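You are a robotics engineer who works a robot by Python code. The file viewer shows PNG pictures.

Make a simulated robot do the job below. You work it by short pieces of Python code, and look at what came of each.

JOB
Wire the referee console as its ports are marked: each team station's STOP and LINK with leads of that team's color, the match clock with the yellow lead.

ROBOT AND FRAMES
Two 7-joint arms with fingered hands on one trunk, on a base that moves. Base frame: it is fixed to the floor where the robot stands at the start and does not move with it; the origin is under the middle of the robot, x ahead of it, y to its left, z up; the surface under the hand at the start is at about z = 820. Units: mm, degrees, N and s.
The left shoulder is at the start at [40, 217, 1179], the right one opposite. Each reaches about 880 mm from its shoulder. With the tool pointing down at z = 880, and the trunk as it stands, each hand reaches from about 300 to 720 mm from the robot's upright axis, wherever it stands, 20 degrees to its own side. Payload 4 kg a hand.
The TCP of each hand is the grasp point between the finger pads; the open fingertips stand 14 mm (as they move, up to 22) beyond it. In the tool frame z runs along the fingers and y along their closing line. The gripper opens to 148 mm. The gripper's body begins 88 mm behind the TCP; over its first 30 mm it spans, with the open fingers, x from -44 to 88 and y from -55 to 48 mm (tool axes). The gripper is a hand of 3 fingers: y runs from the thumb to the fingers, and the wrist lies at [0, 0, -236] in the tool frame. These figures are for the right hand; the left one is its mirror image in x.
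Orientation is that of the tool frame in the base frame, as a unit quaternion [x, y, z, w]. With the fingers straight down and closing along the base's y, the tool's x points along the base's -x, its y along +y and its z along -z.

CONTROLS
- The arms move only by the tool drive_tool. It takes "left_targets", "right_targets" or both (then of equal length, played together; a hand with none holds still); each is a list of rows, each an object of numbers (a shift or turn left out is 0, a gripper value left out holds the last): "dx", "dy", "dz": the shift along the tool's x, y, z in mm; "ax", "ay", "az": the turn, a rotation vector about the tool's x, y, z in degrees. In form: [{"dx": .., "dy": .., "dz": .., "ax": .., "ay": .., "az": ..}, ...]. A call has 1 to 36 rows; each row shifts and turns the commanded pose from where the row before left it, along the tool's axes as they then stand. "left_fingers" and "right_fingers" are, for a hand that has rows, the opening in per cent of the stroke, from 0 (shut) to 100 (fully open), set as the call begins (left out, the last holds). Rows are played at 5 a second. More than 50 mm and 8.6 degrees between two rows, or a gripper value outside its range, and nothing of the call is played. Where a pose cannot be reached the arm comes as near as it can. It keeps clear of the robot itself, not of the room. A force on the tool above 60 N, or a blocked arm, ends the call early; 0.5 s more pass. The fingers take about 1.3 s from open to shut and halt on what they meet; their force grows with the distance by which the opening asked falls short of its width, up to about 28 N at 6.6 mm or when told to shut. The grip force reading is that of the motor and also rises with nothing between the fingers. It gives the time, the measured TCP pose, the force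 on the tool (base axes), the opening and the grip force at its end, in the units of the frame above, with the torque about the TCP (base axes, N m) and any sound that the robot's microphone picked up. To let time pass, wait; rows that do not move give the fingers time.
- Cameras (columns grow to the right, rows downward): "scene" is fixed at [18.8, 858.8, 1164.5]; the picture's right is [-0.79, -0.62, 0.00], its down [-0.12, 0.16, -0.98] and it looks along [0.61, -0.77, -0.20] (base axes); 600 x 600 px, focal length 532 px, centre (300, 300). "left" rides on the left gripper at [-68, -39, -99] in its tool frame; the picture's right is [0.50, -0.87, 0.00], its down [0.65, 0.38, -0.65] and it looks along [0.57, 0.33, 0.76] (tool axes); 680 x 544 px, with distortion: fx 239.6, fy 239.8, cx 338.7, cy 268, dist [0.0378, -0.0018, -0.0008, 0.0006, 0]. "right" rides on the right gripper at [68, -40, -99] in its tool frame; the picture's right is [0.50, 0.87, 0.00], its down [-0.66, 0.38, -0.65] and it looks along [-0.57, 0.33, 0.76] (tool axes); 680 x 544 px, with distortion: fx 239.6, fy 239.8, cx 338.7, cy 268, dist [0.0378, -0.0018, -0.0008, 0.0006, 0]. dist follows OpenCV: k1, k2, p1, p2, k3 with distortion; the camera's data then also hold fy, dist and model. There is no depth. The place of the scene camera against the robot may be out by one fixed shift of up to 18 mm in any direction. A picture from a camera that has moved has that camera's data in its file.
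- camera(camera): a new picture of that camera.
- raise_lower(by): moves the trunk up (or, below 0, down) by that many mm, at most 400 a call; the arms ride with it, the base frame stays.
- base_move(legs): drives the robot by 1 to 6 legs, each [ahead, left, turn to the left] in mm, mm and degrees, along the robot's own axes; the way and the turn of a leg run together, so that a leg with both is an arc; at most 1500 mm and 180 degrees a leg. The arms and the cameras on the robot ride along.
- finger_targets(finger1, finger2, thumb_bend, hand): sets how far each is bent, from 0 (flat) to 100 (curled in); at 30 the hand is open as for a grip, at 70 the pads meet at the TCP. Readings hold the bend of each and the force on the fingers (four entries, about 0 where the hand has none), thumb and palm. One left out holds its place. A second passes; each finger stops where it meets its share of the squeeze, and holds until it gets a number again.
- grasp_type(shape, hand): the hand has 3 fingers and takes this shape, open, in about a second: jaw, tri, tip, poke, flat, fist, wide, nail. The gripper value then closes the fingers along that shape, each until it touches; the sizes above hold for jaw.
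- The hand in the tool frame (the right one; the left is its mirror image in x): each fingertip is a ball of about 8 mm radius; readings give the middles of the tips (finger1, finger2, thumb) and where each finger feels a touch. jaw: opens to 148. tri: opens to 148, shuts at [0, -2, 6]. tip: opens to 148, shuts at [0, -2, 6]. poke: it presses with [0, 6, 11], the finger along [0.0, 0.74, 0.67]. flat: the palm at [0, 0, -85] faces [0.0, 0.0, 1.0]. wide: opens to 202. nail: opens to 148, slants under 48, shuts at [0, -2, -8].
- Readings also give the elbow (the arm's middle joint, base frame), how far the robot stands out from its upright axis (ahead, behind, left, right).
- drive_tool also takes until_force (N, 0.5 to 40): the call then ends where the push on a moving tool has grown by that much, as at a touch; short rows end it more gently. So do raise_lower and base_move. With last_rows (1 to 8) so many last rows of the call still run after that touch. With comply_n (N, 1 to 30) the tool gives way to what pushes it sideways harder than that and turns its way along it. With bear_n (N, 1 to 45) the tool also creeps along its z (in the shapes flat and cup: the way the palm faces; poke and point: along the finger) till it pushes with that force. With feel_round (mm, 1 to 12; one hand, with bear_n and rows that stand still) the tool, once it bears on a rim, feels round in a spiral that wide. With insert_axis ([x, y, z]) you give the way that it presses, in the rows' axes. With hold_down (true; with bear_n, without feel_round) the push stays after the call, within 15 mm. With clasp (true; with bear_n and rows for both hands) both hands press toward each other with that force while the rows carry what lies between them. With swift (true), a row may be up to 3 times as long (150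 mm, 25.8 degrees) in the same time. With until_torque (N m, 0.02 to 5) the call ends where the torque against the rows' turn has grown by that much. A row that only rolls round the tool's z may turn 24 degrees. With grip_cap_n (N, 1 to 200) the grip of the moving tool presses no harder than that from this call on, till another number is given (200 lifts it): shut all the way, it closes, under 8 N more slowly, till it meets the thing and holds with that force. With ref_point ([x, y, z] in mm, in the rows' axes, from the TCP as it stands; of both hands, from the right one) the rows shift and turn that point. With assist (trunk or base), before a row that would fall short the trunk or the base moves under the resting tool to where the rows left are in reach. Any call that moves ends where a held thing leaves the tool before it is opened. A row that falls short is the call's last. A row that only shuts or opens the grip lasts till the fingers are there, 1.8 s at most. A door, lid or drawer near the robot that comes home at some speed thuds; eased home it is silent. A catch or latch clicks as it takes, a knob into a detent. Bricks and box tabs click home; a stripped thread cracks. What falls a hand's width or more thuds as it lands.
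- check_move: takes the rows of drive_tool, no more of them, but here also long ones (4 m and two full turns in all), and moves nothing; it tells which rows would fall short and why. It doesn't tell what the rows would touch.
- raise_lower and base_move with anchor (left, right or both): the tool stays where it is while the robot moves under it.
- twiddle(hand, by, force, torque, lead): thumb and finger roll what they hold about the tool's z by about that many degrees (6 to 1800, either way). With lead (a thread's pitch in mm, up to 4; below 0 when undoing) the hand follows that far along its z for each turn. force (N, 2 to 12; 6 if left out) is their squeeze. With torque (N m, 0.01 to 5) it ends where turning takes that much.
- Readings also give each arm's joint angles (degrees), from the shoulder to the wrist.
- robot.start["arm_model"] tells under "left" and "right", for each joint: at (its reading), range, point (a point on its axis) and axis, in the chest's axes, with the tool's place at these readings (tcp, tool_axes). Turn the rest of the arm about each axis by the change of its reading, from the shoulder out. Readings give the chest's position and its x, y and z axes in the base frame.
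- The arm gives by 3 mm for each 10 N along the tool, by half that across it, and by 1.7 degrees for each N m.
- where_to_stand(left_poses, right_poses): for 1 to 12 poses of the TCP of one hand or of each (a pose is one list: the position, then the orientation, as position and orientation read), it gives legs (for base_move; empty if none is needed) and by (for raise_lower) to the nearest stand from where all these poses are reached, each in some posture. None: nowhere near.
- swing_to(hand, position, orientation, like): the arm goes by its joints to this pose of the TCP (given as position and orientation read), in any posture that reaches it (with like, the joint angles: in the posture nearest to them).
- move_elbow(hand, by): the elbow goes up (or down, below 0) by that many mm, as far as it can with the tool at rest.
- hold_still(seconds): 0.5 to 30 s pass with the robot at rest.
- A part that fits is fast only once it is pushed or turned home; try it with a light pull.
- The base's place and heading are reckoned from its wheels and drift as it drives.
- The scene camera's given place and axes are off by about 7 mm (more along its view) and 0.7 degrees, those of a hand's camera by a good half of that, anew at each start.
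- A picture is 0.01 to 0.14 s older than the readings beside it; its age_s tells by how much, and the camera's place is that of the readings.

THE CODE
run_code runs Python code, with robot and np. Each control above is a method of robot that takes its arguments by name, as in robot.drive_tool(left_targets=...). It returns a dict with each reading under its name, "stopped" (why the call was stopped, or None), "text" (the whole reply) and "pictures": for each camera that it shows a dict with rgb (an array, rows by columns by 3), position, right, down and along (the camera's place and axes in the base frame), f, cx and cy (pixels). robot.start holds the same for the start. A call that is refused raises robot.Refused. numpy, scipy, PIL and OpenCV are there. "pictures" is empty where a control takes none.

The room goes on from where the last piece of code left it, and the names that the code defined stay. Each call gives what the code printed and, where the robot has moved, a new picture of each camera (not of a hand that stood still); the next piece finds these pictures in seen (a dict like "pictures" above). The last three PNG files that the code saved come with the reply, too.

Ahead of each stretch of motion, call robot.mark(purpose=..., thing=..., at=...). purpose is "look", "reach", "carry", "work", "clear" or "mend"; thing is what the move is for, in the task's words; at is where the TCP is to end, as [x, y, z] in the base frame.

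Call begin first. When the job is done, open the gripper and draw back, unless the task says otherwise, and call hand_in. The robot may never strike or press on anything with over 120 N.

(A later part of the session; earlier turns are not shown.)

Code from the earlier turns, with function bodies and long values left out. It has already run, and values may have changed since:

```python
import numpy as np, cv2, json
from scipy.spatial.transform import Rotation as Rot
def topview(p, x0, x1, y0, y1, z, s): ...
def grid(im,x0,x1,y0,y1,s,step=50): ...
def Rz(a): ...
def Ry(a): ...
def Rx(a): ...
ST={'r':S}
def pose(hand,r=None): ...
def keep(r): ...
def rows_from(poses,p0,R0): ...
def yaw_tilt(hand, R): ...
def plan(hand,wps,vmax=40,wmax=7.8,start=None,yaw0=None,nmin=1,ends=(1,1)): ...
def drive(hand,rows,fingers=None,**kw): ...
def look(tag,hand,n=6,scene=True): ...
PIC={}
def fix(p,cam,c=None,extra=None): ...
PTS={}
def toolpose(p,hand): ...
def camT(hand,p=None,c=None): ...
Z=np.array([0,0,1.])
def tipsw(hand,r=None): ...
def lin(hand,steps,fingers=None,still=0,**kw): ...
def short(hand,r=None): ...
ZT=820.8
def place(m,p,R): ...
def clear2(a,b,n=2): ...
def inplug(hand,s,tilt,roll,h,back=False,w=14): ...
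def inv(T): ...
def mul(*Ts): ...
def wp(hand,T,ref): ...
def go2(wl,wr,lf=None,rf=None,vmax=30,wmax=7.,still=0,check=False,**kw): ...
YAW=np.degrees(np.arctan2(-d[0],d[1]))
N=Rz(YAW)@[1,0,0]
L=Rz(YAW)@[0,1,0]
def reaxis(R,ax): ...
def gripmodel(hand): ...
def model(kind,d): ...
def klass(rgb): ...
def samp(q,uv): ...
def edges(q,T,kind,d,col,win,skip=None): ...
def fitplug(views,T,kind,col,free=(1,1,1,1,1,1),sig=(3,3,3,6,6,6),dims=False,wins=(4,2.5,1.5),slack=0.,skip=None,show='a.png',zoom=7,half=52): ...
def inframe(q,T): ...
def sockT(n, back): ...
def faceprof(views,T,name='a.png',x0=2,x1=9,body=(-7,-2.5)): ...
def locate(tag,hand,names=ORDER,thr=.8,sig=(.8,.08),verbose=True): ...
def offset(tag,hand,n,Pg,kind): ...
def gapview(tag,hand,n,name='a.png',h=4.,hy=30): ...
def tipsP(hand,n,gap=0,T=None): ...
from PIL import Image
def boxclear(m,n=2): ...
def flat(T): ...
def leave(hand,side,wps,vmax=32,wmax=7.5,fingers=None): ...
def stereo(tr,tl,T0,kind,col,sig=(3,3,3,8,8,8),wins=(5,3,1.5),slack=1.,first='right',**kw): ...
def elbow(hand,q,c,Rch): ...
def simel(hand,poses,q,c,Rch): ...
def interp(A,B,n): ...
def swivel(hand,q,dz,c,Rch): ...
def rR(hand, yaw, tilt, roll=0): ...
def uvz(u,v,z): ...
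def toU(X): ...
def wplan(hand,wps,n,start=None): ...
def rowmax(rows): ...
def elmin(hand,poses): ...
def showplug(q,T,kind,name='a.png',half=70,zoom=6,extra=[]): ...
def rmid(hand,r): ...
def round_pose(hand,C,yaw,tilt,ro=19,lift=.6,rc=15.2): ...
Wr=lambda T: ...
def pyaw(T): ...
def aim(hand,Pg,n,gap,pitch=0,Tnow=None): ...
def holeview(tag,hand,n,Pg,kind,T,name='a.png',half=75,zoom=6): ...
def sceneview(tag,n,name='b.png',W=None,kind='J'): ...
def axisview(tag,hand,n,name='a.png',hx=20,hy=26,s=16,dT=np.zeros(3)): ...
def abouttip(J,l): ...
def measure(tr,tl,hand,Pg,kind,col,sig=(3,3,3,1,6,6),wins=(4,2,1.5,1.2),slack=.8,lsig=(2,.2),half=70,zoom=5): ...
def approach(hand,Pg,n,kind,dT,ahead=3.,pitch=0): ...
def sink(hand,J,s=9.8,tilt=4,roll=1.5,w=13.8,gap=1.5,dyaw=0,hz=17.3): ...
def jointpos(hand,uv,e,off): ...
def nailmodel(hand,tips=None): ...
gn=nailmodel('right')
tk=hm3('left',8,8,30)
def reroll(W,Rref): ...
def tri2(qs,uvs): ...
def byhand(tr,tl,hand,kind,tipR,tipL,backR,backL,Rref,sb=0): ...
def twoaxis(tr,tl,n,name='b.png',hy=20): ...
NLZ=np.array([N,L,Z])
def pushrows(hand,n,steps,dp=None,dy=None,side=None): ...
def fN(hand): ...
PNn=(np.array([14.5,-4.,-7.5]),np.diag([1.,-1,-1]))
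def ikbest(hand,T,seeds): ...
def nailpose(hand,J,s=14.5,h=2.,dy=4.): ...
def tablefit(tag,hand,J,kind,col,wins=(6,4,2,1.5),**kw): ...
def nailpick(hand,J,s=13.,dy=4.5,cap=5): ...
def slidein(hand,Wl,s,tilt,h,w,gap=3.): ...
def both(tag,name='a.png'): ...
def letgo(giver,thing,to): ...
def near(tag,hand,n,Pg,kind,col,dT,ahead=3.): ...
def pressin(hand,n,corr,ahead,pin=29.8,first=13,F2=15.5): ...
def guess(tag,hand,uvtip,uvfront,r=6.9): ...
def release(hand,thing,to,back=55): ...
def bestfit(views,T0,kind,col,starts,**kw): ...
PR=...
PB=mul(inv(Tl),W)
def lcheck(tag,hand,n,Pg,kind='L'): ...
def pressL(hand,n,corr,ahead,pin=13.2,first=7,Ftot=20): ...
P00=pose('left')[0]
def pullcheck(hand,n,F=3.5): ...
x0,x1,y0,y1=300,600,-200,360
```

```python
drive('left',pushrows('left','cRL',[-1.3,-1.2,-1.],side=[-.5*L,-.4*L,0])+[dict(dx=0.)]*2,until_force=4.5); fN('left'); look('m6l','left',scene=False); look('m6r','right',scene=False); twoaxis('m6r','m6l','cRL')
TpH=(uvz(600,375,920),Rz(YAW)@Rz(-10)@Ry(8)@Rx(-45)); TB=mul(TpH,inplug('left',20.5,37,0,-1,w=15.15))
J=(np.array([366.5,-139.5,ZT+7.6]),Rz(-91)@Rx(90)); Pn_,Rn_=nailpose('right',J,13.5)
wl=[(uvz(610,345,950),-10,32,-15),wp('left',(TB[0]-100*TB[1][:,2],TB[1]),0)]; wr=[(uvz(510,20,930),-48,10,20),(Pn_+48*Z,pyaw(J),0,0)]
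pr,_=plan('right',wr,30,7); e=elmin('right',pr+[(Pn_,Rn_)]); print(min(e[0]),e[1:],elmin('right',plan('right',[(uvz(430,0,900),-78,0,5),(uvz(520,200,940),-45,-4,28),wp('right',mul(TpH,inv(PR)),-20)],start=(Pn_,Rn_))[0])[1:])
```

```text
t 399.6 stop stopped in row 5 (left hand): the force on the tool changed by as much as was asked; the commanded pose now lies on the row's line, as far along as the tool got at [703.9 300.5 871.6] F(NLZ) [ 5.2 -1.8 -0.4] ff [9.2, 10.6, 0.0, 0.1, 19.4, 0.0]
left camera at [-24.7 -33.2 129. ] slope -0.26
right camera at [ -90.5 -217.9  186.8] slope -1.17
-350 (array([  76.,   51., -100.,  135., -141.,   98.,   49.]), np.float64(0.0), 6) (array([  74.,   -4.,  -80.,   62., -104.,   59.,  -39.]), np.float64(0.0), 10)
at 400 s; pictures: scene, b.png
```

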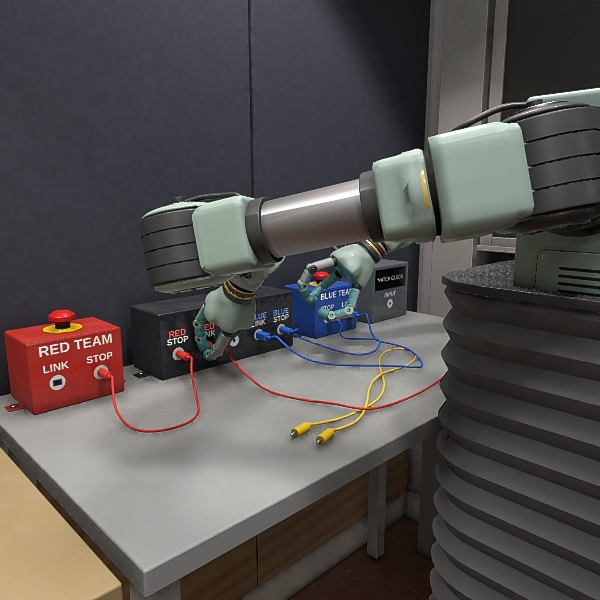

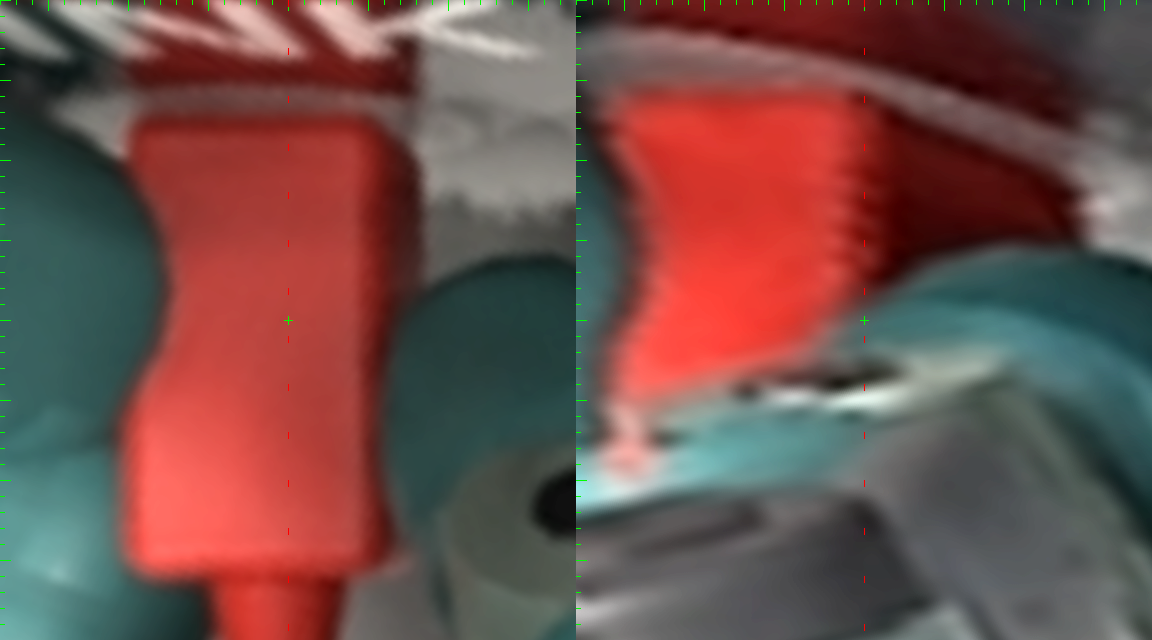

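```python
release('left','first plug of the red LINK lead',wl[-1][0])
pl,pr=go2(wl,wr,vmax=30,wmax=7,check=True); cl=[clear2(place(gn,*a),place(tk,*b),1)[0][1] for a,b in zip(pr,pl)]; e=elmin('right',pr+[(Pn_,Rn_)]); print(min(cl),min(e[0]),e[1:],elmin('left',pl)[1:],min(boxclear(place(tk,*a))[0] for a in pl))
if min(cl)>25 and min(e[0])>-410:
    robot.mark(purpose='reach',thing='second plug of the red LINK lead',at=Pn_.round().tolist())
    go2(wl,wr,rf=18,vmax=30,wmax=7); short('right'); print(toU(np.array(ST['r']['right_elbow'])))
    look('p9r','right'); J=fitplug([fix(PIC['p9r']['right'],'right')],J,'L',2,free=(1,0,1,0,1,0),sig=(4,1,4,1,6,1),wins=(6,4,2,1.5)); print(J[0],pyaw(J))
```

```text
t 401.0 stop None at [704.  302.1 872.9] F(NLZ) [-0.6  3.5 -1. ] ff [2.8, 0.0, 0.0, 0.0, 0.0, 0.0]
t 402.6 stop None at [668.6 307.4 914.2] F(NLZ) [-0.9 -0.1 -0.7] ff [0.0, 0.0, 0.0, 0.0, 0.1, 0.1]
15 every row is in reach
left fingertips at the last pose, as now bent (base frame): [[606.0, 379.0, 979.0], [584.0, 377.0, 970.0], [592.0, 352.0, 1000.0]]
right fingertips at the last pose, as now bent (base frame): [[350.0, -149.0, 879.0], [350.0, -101.0, 879.0], [391.0, -126.0, 880.0]]
102.0 -350 (array([  76.,   51., -100.,  135., -141.,   98.,   49.]), np.float64(0.0), 6) (array([ 64.,  80., -68., 107., -78.,  55., -82.]), np.float64(0.0), 7) (47.5, 'con', 'f-1')
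t 406.1 stop: None | p [ 364.4 -125.7  872.5] ytr [-90.8  -0.1   0.2] F [-0.8, 0.4, -0.1] mean None T [0.01, 0.0, 0.0]
   bend [68.0, 68.0, 56.0] ff [0.0, 0.1, 0.0, 0.1, 0.0, 0.1] grip 0.0 tips [[18.1, 10.1, -9.0], [-19.3, 10.6, -8.5], [0.1, -22.4, -8.0]]
   + left joints allow a turn about the tool's z of [90.0, -250.0]
   + right joints allow a turn about the tool's z of [150.0, -240.0]
   + stops so far 1
[ 332.2 -349.5 1138.5]
fit n [101] rms px 0.44 d [-0.3  0.  -0.6 -0.   0.4 -0. ] +- [0.1 0.  0.1 0.  0.2 0. ]
[ 367.1 -139.2  828.4] -90.58159414621139
at 406 s; pictures: scene, right, left, a.png
```

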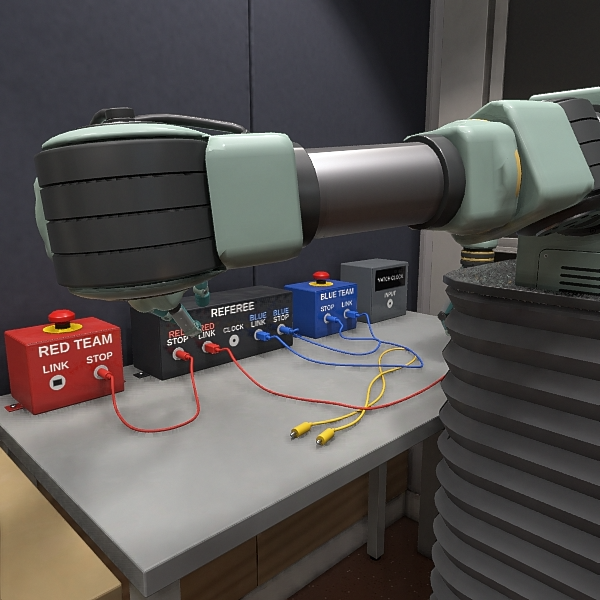

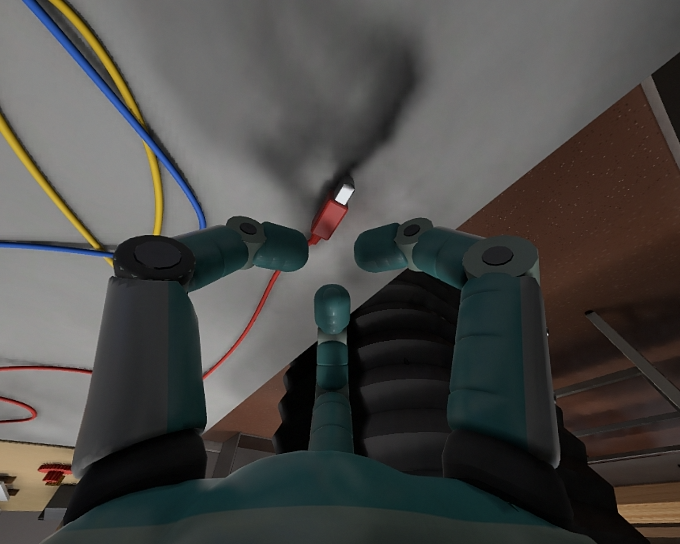

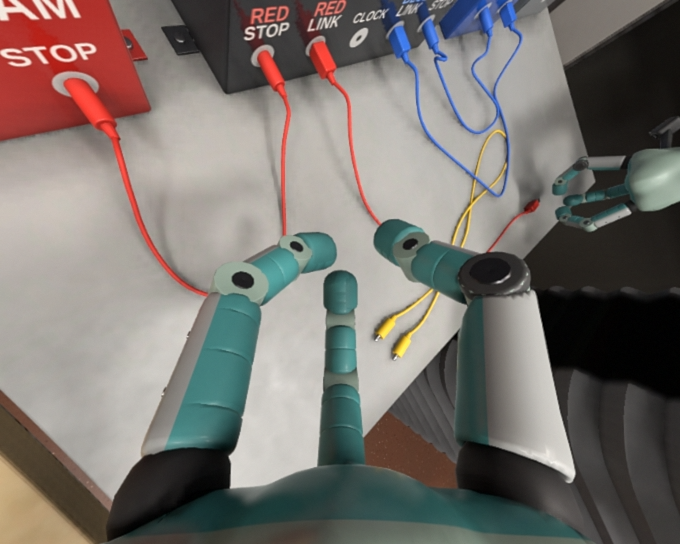

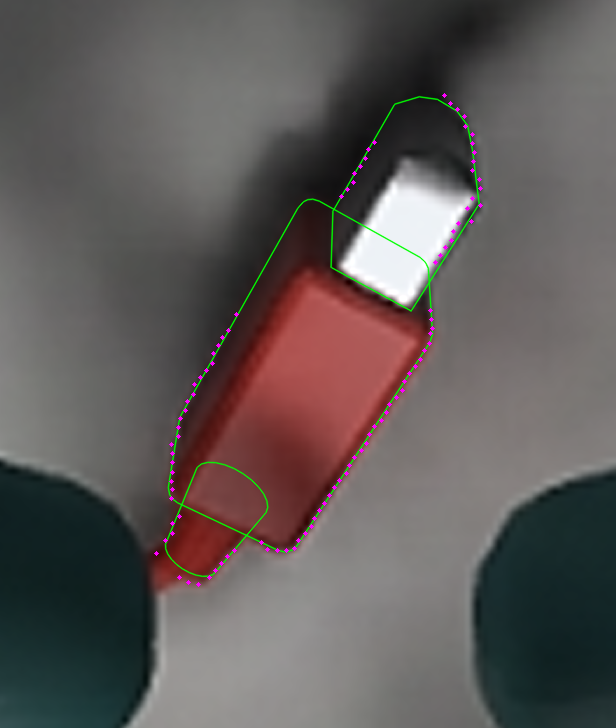

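```python
def nailpick(hand,J,s=13.,dy=4.5,cap=5,cap2=8):
    P_,R_=nailpose(hand,J,s,dy=dy); p,R=pose(hand); II=interp((p,R),(P_,R_),100)
    n=max(3,int(np.ceil((p[2]-P_[2])/11))); ps=[]
    for k in range(1,n+1):
        t=k/n; a=II[int(min(1,t*1.7)*100)-1]; ps.append((np.r_[a[0][:2],p[2]+(P_[2]-p[2])*(1-(1-t)**1.5)],a[1]))
    drive(hand,rows_from(ps,p,R))
    drive(hand,[dict(dx=0.)]*4,bear_n=3); fN(hand); print('height',pose(hand)[0][2]-ZT,(tipsw(hand)-J[0])@J[1])
    drive(hand,[dict(dx=0.)]*5,0,bear_n=3,grip_cap_n=cap); fN(hand)
    lin(hand,[8*Z]*3,grip_cap_n=cap2); short(hand)
nailpick('right',J,s=13.5)
look('p10r','right',scene=False); vq=[camT('right',PIC['p10r']['right'])]
PR=bestfit(vq,PR,'L',2,[(x,0,z,a,0) for x in(-1,0,1) for z in(-.7,.7) for a in(0,-2)],free=(1,1,1,1,1,1),sig=(1.5,1,1,3,3,3),wins=(2.5,1.5)); print(PR[0],Rot.from_matrix((PNn[1]@Rx(-90)).T@PR[1]).as_rotvec(degrees=True))
showplug(vq[0],PR,'L','a.png',half=55,zoom=7)
TA=mul(TpH,inv(PR))
wr=[(uvz(420,-10,900),-78,0,5),(uvz(520,190,945),-45,-4,28),wp('right',TA,-20)]; wl=[wp('left',(TB[0]-70*TB[1][:,2],TB[1]),0)]
pl,pr=go2(wl,wr,vmax=30,wmax=7,check=True); cl=[clear2(place(gn,*a),place(tk,*b),1)[0][1] for a,b in zip(pr,pl)]; print(min(cl),elmin('right',pr)[1:],elmin('left',pl)[1:],min(boxclear(place(gn,*a))[0] for a in pr))
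```

```text
t 408.6 stop None at [374.6 -75.6 819.6] F(NLZ) [ 0.3 -0.   0.6] ff [0.5, 0.8, 0.1, 0.0, 2.0, 0.1]
height -1.1999999999999318 [[  4.1   0.3  16.3]
 [-33.3  -0.4  16.7]
 [-14.1  -1.1 -14.6]]
t 410.3 stop None at [374.5 -75.4 819.1] F(NLZ) [ 0.4 -0.1  3. ] ff [2.0, 4.4, 0.0, 0.1, 7.2, 0.1]
t 412.2 stop: None | p [ 361.9 -126.6  841.3] ytr [-90.8   0.3  -0.3] F [0.5, -0.2, 0.2] mean None T [0.01, -0.01, 0.01]
   bend [72.0, 71.0, 58.0] ff [2.3, 4.5, 0.1, 0.0, 6.5, 0.0] grip 5.4 tips [[13.0, 8.0, -9.0], [-13.7, 8.1, -9.1], [-0.1, -17.1, -8.3]]
   + right_touch [[12.4, 1.1, -6.3], [-10.7, 3.6, -8.0], [0.4, -12.1, -8.0]]
   + right joints allow a turn about the tool's z of [150.0, -250.0]
   + stops so far 1
[(50, '0.76'), (65, '0.92'), (68, '0.96'), (68, '0.98'), (54, '0.88'), (68, '0.99'), (50, '0.87'), (69, '1.03'), (67, '1.02'), (62, '1.01'), (56, '1.06'), (56, '1.15')]
[10.8 -2.4 -9. ] [ 7.4 -0.  -4.6]
19 every row is in reach
left fingertips at the last pose, as now bent (base frame): [[615.0, 357.0, 959.0], [593.0, 355.0, 951.0], [601.0, 331.0, 981.0]]
right fingertips at the last pose, as now bent (base frame): [[643.0, 284.0, 916.0], [617.0, 290.0, 922.0], [638.0, 306.0, 933.0]]
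35.8 (array([  76.,  -11.,  -78.,   47., -102.,   73.,  -50.]), np.float64(0.0), 9) (array([ 62.,  76., -68., 107., -81.,  52., -78.]), np.float64(0.0), 37) (58.7, 'con', 'cam')
at 412 s; pictures: scene, right, a.png
```

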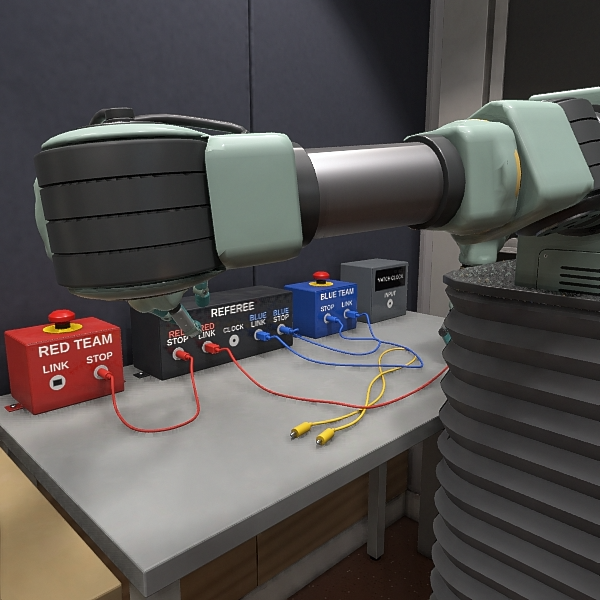

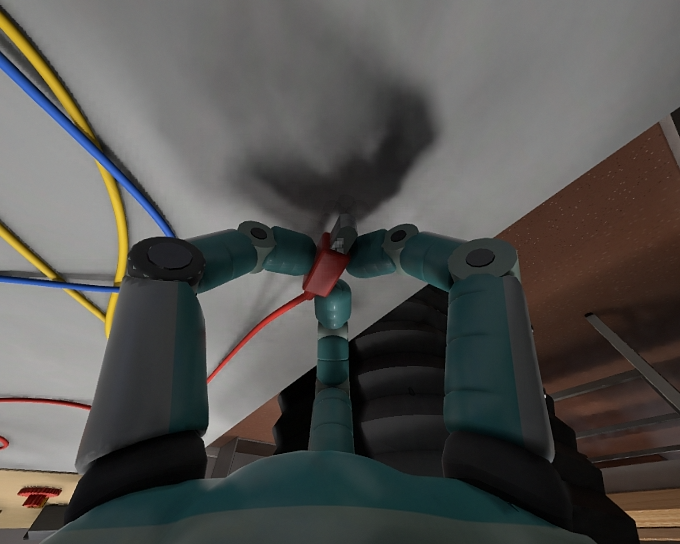

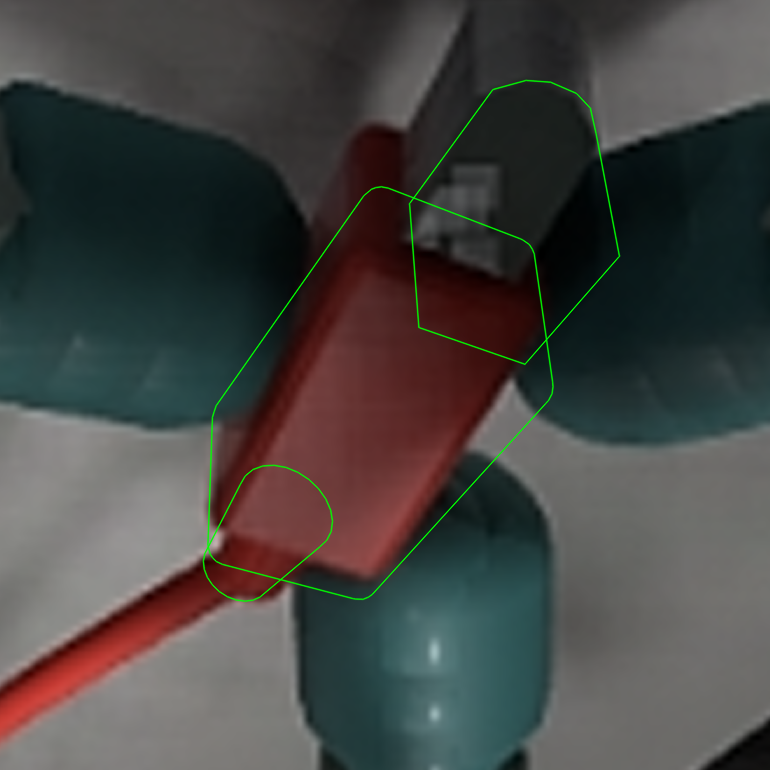

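```python
PR=bestfit(vq,(np.array([15.5,-6.,-8.5]),PNn[1]@Rx(-90)),'L',2,[(x,0,z,a,0) for x in(-1,1) for z in(-1,1) for a in(-4,-7,-10)],free=(1,1,1,1,1,1),sig=(1.5,1,1,3,3,3),wins=(2.5,1.5)); print(PR[0],Rot.from_matrix((PNn[1]@Rx(-90)).T@PR[1]).as_rotvec(degrees=True))
showplug(vq[0],PR,'L','a.png',half=55,zoom=7)
gn2=nailmodel('right'); g=place(gn2,*inv(PR)); print((np.array(ST['r']['right_fingertips'])-PR[0])@PR[1])
for s,h in ((19.5,-1),(20.5,-1),(20.5,0),(20.5,-2)): print(s,h,clear2(g,place(hm3('left',8,8,17),*inplug('left',s,37,0,h,w=15.15)),4))
```

```text
[(81, '0.36'), (94, '0.4'), (95, '0.49'), (87, '0.49'), (84, '0.5'), (84, '0.5'), (87, '0.51'), (88, '0.52'), (77, '0.65'), (88, '0.72'), (86, '0.73'), (69, '0.76')]
[14.6 -5.5 -7.7] [ 1.3 -4.3  2.7]
[[ -2.7  -1.5 -13.3]
 [-29.3  -0.3 -11.4]
 [-13.8   0.4  12.7]]
19.5 -1 [(('f2nail', 'f+0'), -1.8), (('thnail', 'f-0'), -1.5), (('th_0', 'f-0'), 1.2), (('f2nail', 'f+nail'), 1.7)]
20.5 -1 [(('f2nail', 'f+0'), -1.9), (('thnail', 'f-0'), -1.4), (('f2nail', 'f+nail'), 0.9), (('th_0', 'f-0'), 1.3)]
20.5 0 [(('f2nail', 'f+0'), -1.6), (('thnail', 'f-0'), -1.5), (('th_0', 'f-0'), 0.9), (('f2nail', 'f+nail'), 1.3)]
20.5 -2 [(('f2nail', 'f+0'), -2.1), (('thnail', 'f-0'), -1.1), (('f2nail', 'f+nail'), 0.9), (('f2_0', 'f+0'), 1.1)]
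at 412 s; pictures: a.png
```

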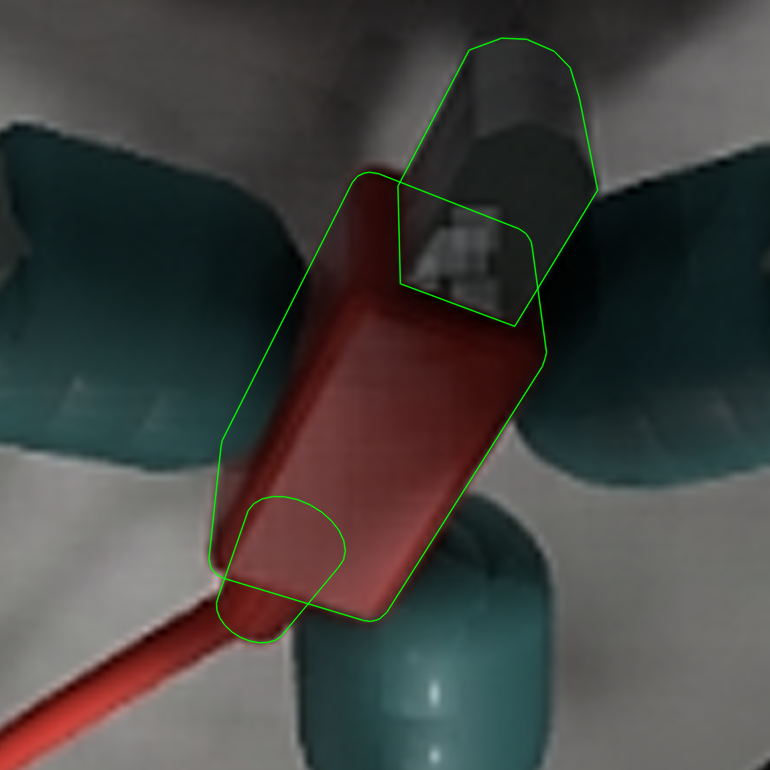

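```python
TA=mul(TpH,inv(PR))
wr=[(uvz(420,-10,900),-78,0,5),(uvz(520,190,945),-45,-4,28),wp('right',TA,-20)]; wl=[wp('left',(TB[0]-70*TB[1][:,2],TB[1]),0)]
pl,pr=go2(wl,wr,vmax=30,wmax=7,check=True); cl=[clear2(place(gn,*a),place(tk,*b),1)[0][1] for a,b in zip(pr,pl)]; e=elmin('right',pr); print(min(cl),e[1:],min(boxclear(place(gn,*a))[0] for a in pr))
if min(cl)>20 and e[2]<1:
    robot.mark(purpose='carry',thing='second plug of the red LINK lead',at=TA[0].round().tolist())
    keep(robot.finger_targets(finger1=70,finger2=70,thumb_bend=58,hand='left'))
    go2(wl,wr,vmax=30,wmax=7); short('right')
    look('h18r','right'); look('h18l','left',scene=False)
    W=stereo('h18r','h18l',mul(toolpose(PIC['h18r']['right'],'right'),PR),'L',2,wins=(2.5,2,1.5),sig=(2,2,2,4,4,4))
```

```text
19 every row is in reach
left fingertips at the last pose, as now bent (base frame): [[615.0, 357.0, 959.0], [593.0, 355.0, 951.0], [601.0, 331.0, 981.0]]
right fingertips at the last pose, as now bent (base frame): [[637.0, 283.0, 915.0], [612.0, 293.0, 919.0], [635.0, 304.0, 933.0]]
32.9 (array([  73.,   -4.,  -79.,   64., -111.,   61.,  -27.]), np.float64(0.0), 9) (71.2, 'con', 'cam')
t 418.2 stop: None | p [630.1 299.2 915.4] ytr [-31.3 -12.5  42.6] F [0.6, 0.8, 0.2] mean None T [0.01, -0.01, 0.02]
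   bend [71.0, 71.0, 58.0] ff [2.5, 4.6, 0.0, 0.1, 6.8, 0.0] grip 6.1 tips [[13.9, 6.8, -8.8], [-13.7, 8.1, -9.1], [-0.2, -16.5, -8.8]]
   + right_touch [[12.8, 1.4, -7.0], [-9.5, 3.8, -9.1], [0.5, -11.6, -7.8]]
   + left joints allow a turn about the tool's z of [90.0, -250.0]
   + right joints allow a turn about the tool's z of [220.0, -150.0]
   + stops so far 1
fit n [95, 39] rms px 0.62 d [ 1.4 -2.2  0.8 -1.7 -1.8 -2. ] +- [0.2 0.4 0.1 0.6 0.2 0.4] shift [[-0.   2.4 -0.3]]
at 418 s; pictures: scene, right, left, a.png
```

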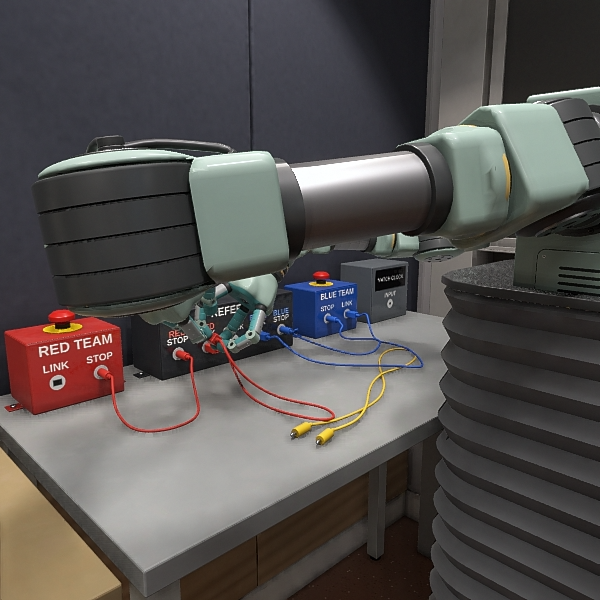

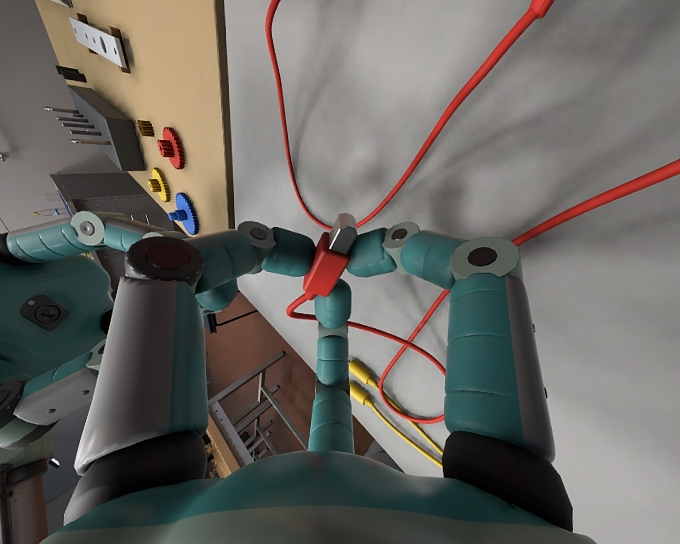

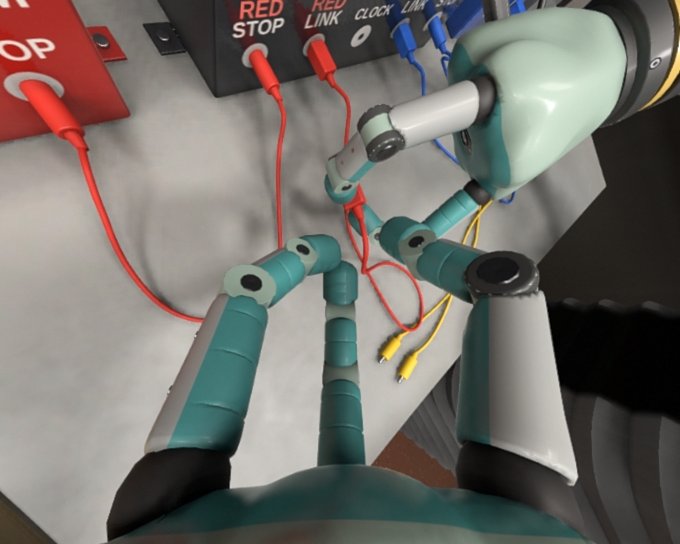

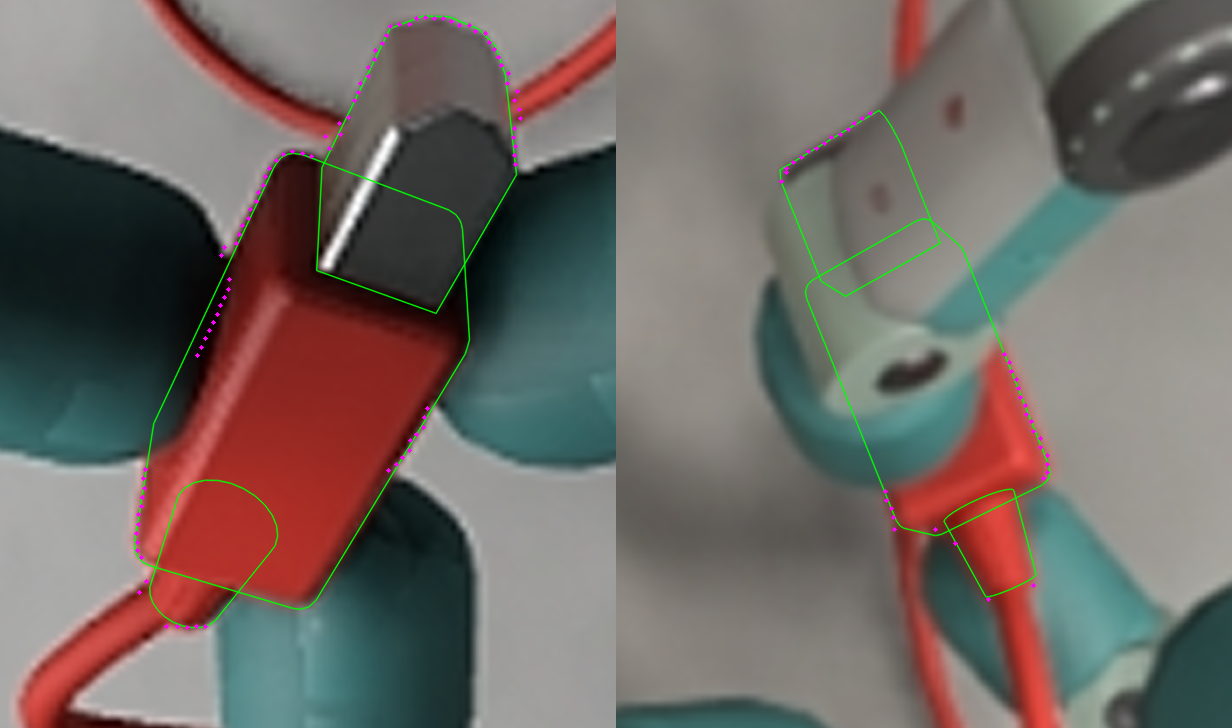

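```python
Wl=(W[0]+np.array([.3,2.3,.2]),W[1]); print(Rot.from_matrix(TpH[1].T@Wl[1]).as_rotvec(degrees=True))
robot.mark(purpose='reach',thing='second plug of the red LINK lead',at=TB[0].round().tolist())
TB=slidein('left',Wl,20.3,37,-1.,15.15); print(ST['r']['right_finger forces'],ST['r'].get('left_touch'))
both('h19')
W2=stereo('h19r','h19l',W,'L',2,wins=(2.5,2,1.5),sig=(2,2,2,4,4,4),show='b.png')
```

```text
[-1.5 -1.7 -2.1]
off [-0.4  2.6  1.9] None [0.0, 0.1, 0.1, 0.1, 0.1, 0.1]
off [ 1.5  0.  -1.2] None [0.1, 0.1, 0.0, 0.1, 0.0, 0.1] tips [[-13.4  13.4   2.1]
 [-24.9  14.5  -6. ]
 [-18.6 -22.1  -2. ]]
[2.1, 4.7, 0.0, 0.0, 6.1, 0.1] None
fit n [92, 47] rms px 0.56 d [ 0.5 -0.4 -0.3  0.8  0.2  0.1] +- [0.2 0.4 0.1 0.7 0.2 0.3] shift [[2.  1.6 0.8]]
at 422 s; pictures: scene, left, a.png, b.png
```

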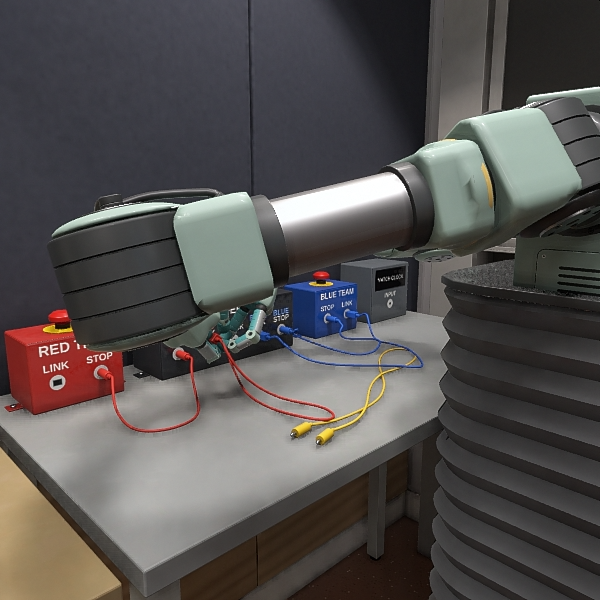

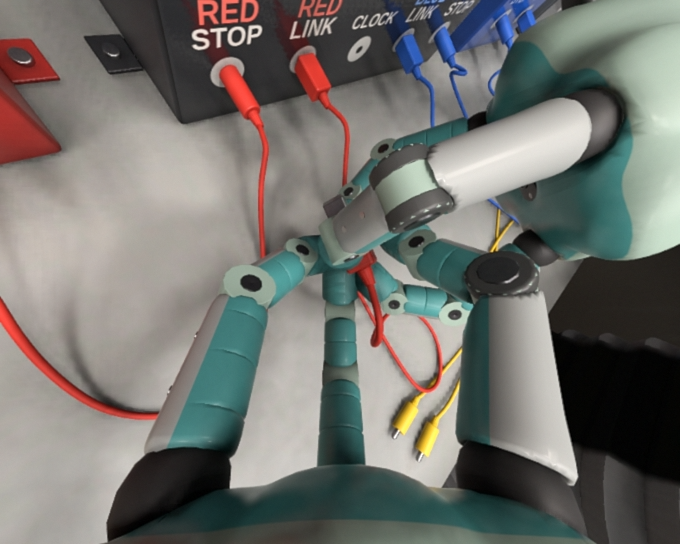

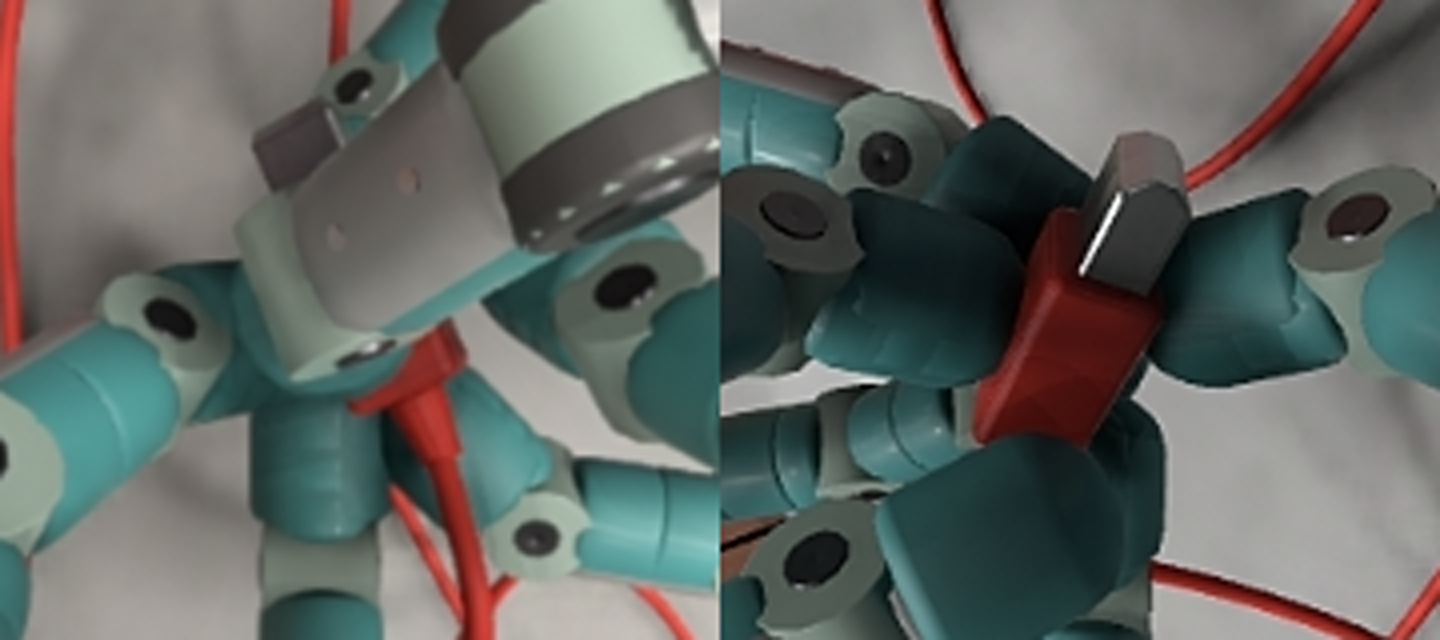

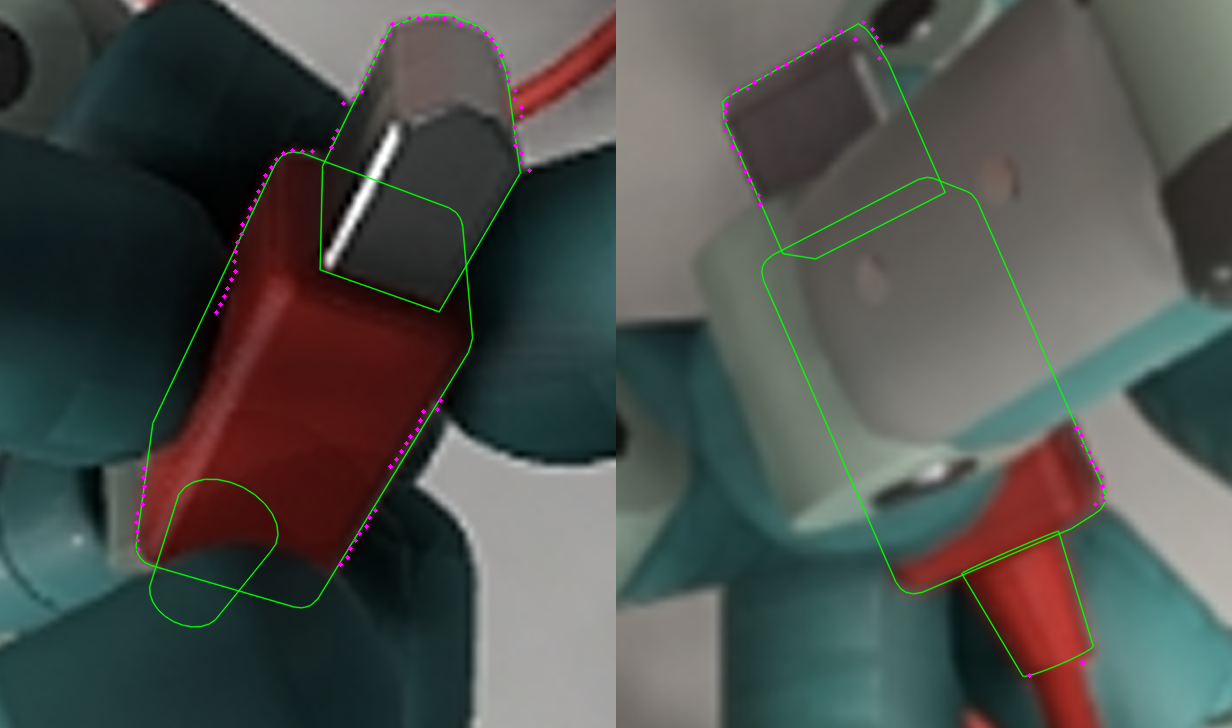

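```python
keep(robot.finger_targets(thumb_bend=76,hand='left')); short('left'); print(ST['r']['right_finger forces'])
ff=ST['r']['left_finger forces']
if ff[4]>15 and min(ff[:2])>5:
    letgo('right','second plug of the red LINK lead',uvz(600,400,945)); short('left')
    look('h20r','right',scene=False); look('h20l','left',scene=False)
    Tl=toolpose(PIC['h20l']['left'],'left')
    W=stereo('h20r','h20l',mul(Tl,(PB[0]+[-1.5,-1,0],PB[1])),'L',2,wins=(4,2,1.5),sig=(3,3,3,4,6,6),first='left'); PB=mul(inv(Tl),W); print(PB[0],np.array(yaw_tilt('left',inv(PB)[1])),(tipsw('left')-W[0])@W[1])
    T1=mul((PTS['RL']-(13.2+10)*N+.3*Z,Rz(YAW)),inv(PB)); T1=(T1[0]-1.2*N,T1[1]); print(boxclear(place(gripmodel('left'),*mul(sockT('RL',0),inv(PB)))))
    wl=[wp('left',(uvz(620,500,905),T1[1]@Ry(0)),0),wp('left',(T1[0]-18*N-3*L+4*Z,T1[1]),0),wp('left',T1,0)]; wl[0]=(wl[0][0],-10,33,-18)
    wr=[(uvz(600,400,945),-8,22,45)]
    pl,pr=go2(wl,wr,vmax=26,wmax=6.5,check=True); cl=[clear2(place(gn,*a),place(tk,*b),1)[0][1] for a,b in zip(pr,pl)]; print(cl,elmin('left',pl)[1:],elmin('right',pr)[1:],boxclear(place(gn,*pr[-1])))
```

```text
t 423.5 stop: None | p [627.3 307.2 923.7] ytr [-12.9  29.7 -46.1] F [-1.6, -1.5, 3.2] mean [-0.26, -0.77, 1.53] T [-0.07, 0.0, -0.01]
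   bend [68.0, 68.0, 67.0] ff [10.3, 10.4, 0.0, 0.0, 22.6, 0.0] grip 21.6 tips [[-7.4, 6.4, 6.7], [6.8, 6.9, 7.5], [0.3, -18.9, 9.3]]
   + left_touch [[-6.3, 2.3, 7.4], [6.5, 2.1, 7.2], [0.0, -14.0, 8.0]]
   + right_touch [[11.9, 0.2, -4.7], [-9.4, 2.9, -7.5], [1.3, -11.9, -7.3]]
   + stops so far 1
[3.5, 5.8, 0.0, 0.1, 7.7, 0.0]
giver grip 0.0
t 427.0 stop: None | p [626.3 307.1 922.9] ytr [-12.9  29.7 -46.1] F [0.2, -0.3, -0.7] mean None T [-0.01, 0.02, -0.01]
   bend [68.0, 68.0, 67.0] ff [10.9, 10.8, 0.1, 0.0, 20.6, 0.1] grip 21.0 tips [[-7.4, 6.4, 6.7], [8.1, 7.4, 7.3], [0.3, -18.9, 9.3]]
   + left_touch [[-6.9, 1.8, 7.2], [7.1, 2.2, 6.5], [0.8, -13.7, 7.7]]
   + right joints allow a turn about the tool's z of [220.0, -150.0]
   + stops so far 1
fit n [89, 60] rms px 0.5 d [-0.2 -0.4  0.4 -1.5  0.   0.1] +- [0.1 0.1 0.4 0.6 0.3 0.2] shift [[ 0.1 -2.9 -1.4]]
[-15.7  -5.4  17.9] [-1.  37.3  0.1] [[-14.3  11.4   2.8]
 [-26.3  12.6  -7. ]
 [-19.3 -13.8  -3.9]]
[(4.5, 'red', 'f-1'), (45.8, 'btnR', 'thnail')]
11 every row is in reach
left fingertips at the last pose, as now bent (base frame): [[764.0, 492.0, 867.0], [752.0, 494.0, 858.0], [755.0, 467.0, 861.0]]
right fingertips at the last pose, as now bent (base frame): [[665.0, 291.0, 947.0], [623.0, 310.0, 934.0], [648.0, 330.0, 970.0]]
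[13.6, 22.2, 28.0, 36.9, 48.2, 61.6, 76.9, 93.2, 109.5, 112.8, 112.8] (array([  69.,   62.,  -81.,   84., -131.,   54.,  -74.]), np.float64(0.0), 31) (array([  77.,   -4.,  -86.,   78., -140.,   55.,   -6.]), np.float64(0.0), 19) [(92.5, 'con', 'f1_2'), (136.3, 'red', 'f1nail')]
at 427 s; pictures: scene, right, left, a.png
```

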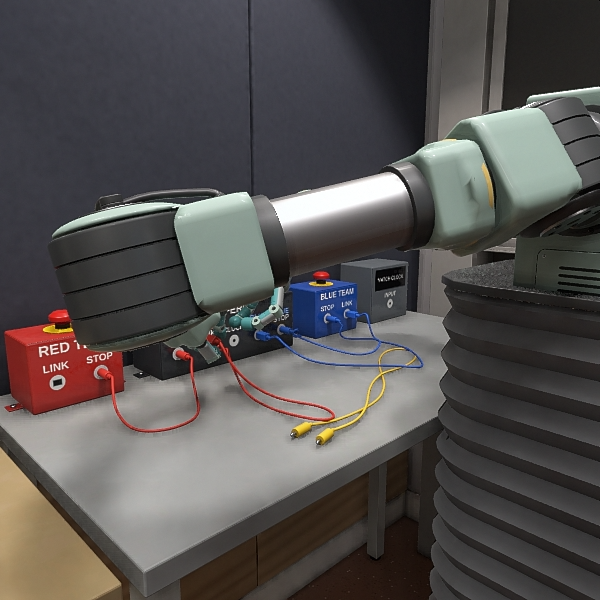

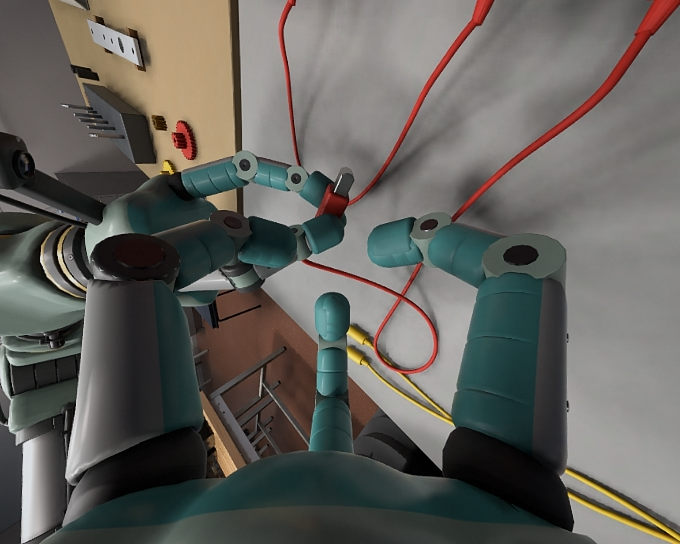

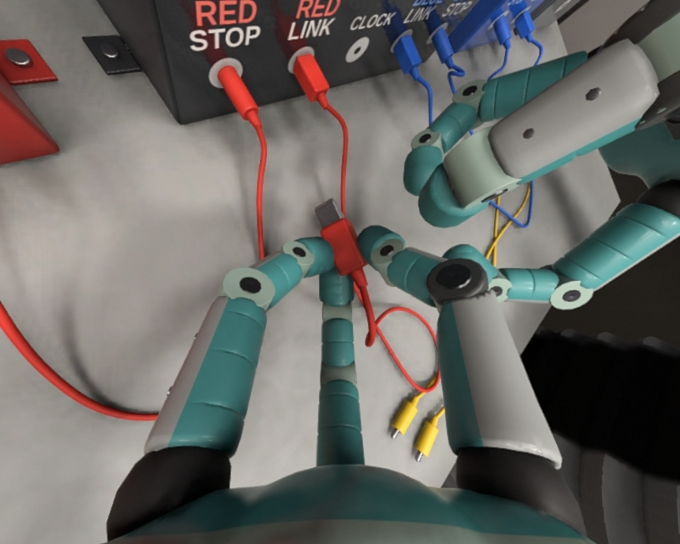

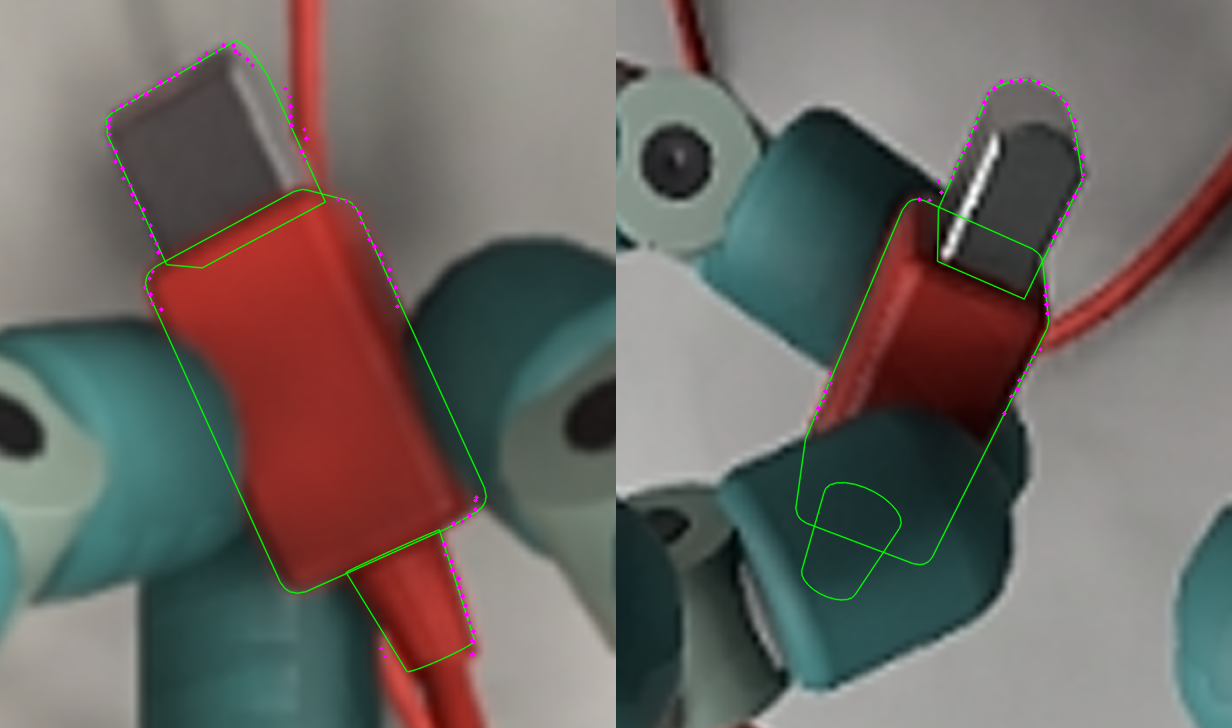

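```python
robot.mark(purpose='carry',thing='second plug of the red LINK lead',at=T1[0].round().tolist())
go2(wl,wr,vmax=26,wmax=6.5); short('left'); print(ST['r']['left_joint angles'],T1[0])
lcheck('n1','left','RL',PB); showplug(camT('left',PIC['n1l']['left']),PB,'L','a.png',half=55,zoom=7)
```

```text
t 429.7 stop: None | p [752.2 485.6 869.2] ytr [-8.8 37.3  0.2] F [-0.5, -0.5, -0.1] mean None T [0.01, 0.0, 0.0]
   bend [68.0, 68.0, 67.0] ff [10.9, 10.7, 0.1, 0.0, 20.7, 0.0] grip 21.5 tips [[-7.4, 6.4, 6.7], [8.1, 7.4, 7.3], [0.3, -18.9, 9.3]]
   + left_touch [[-6.6, 2.0, 6.9], [7.1, 2.0, 7.0], [0.0, -14.3, 7.4]]
   + left joints allow a turn about the tool's z of [130.0, -280.0]
   + right joints allow a turn about the tool's z of [210.0, -270.0]
   + stops so far 1
[69.2, 63.1, -81.4, 85.9, -131.8, 53.2, -72.7] [752.7 485.7 869.7]
seen ['RL'] shift NLZ [ 1.2 -1.4  0.1] +- [0.8 0.5 1.8] res [ 0. -0.]
tip [-9.4 -0.4 -0. ] [ 0.1 -0.1 -0.1]
left camera at [-47.8 -35.9 126.4] slope -0.28
right camera at [ -97.7 -233.7  191.3] slope -1.22
at 430 s; pictures: scene, right, left, b.png, a.png
```

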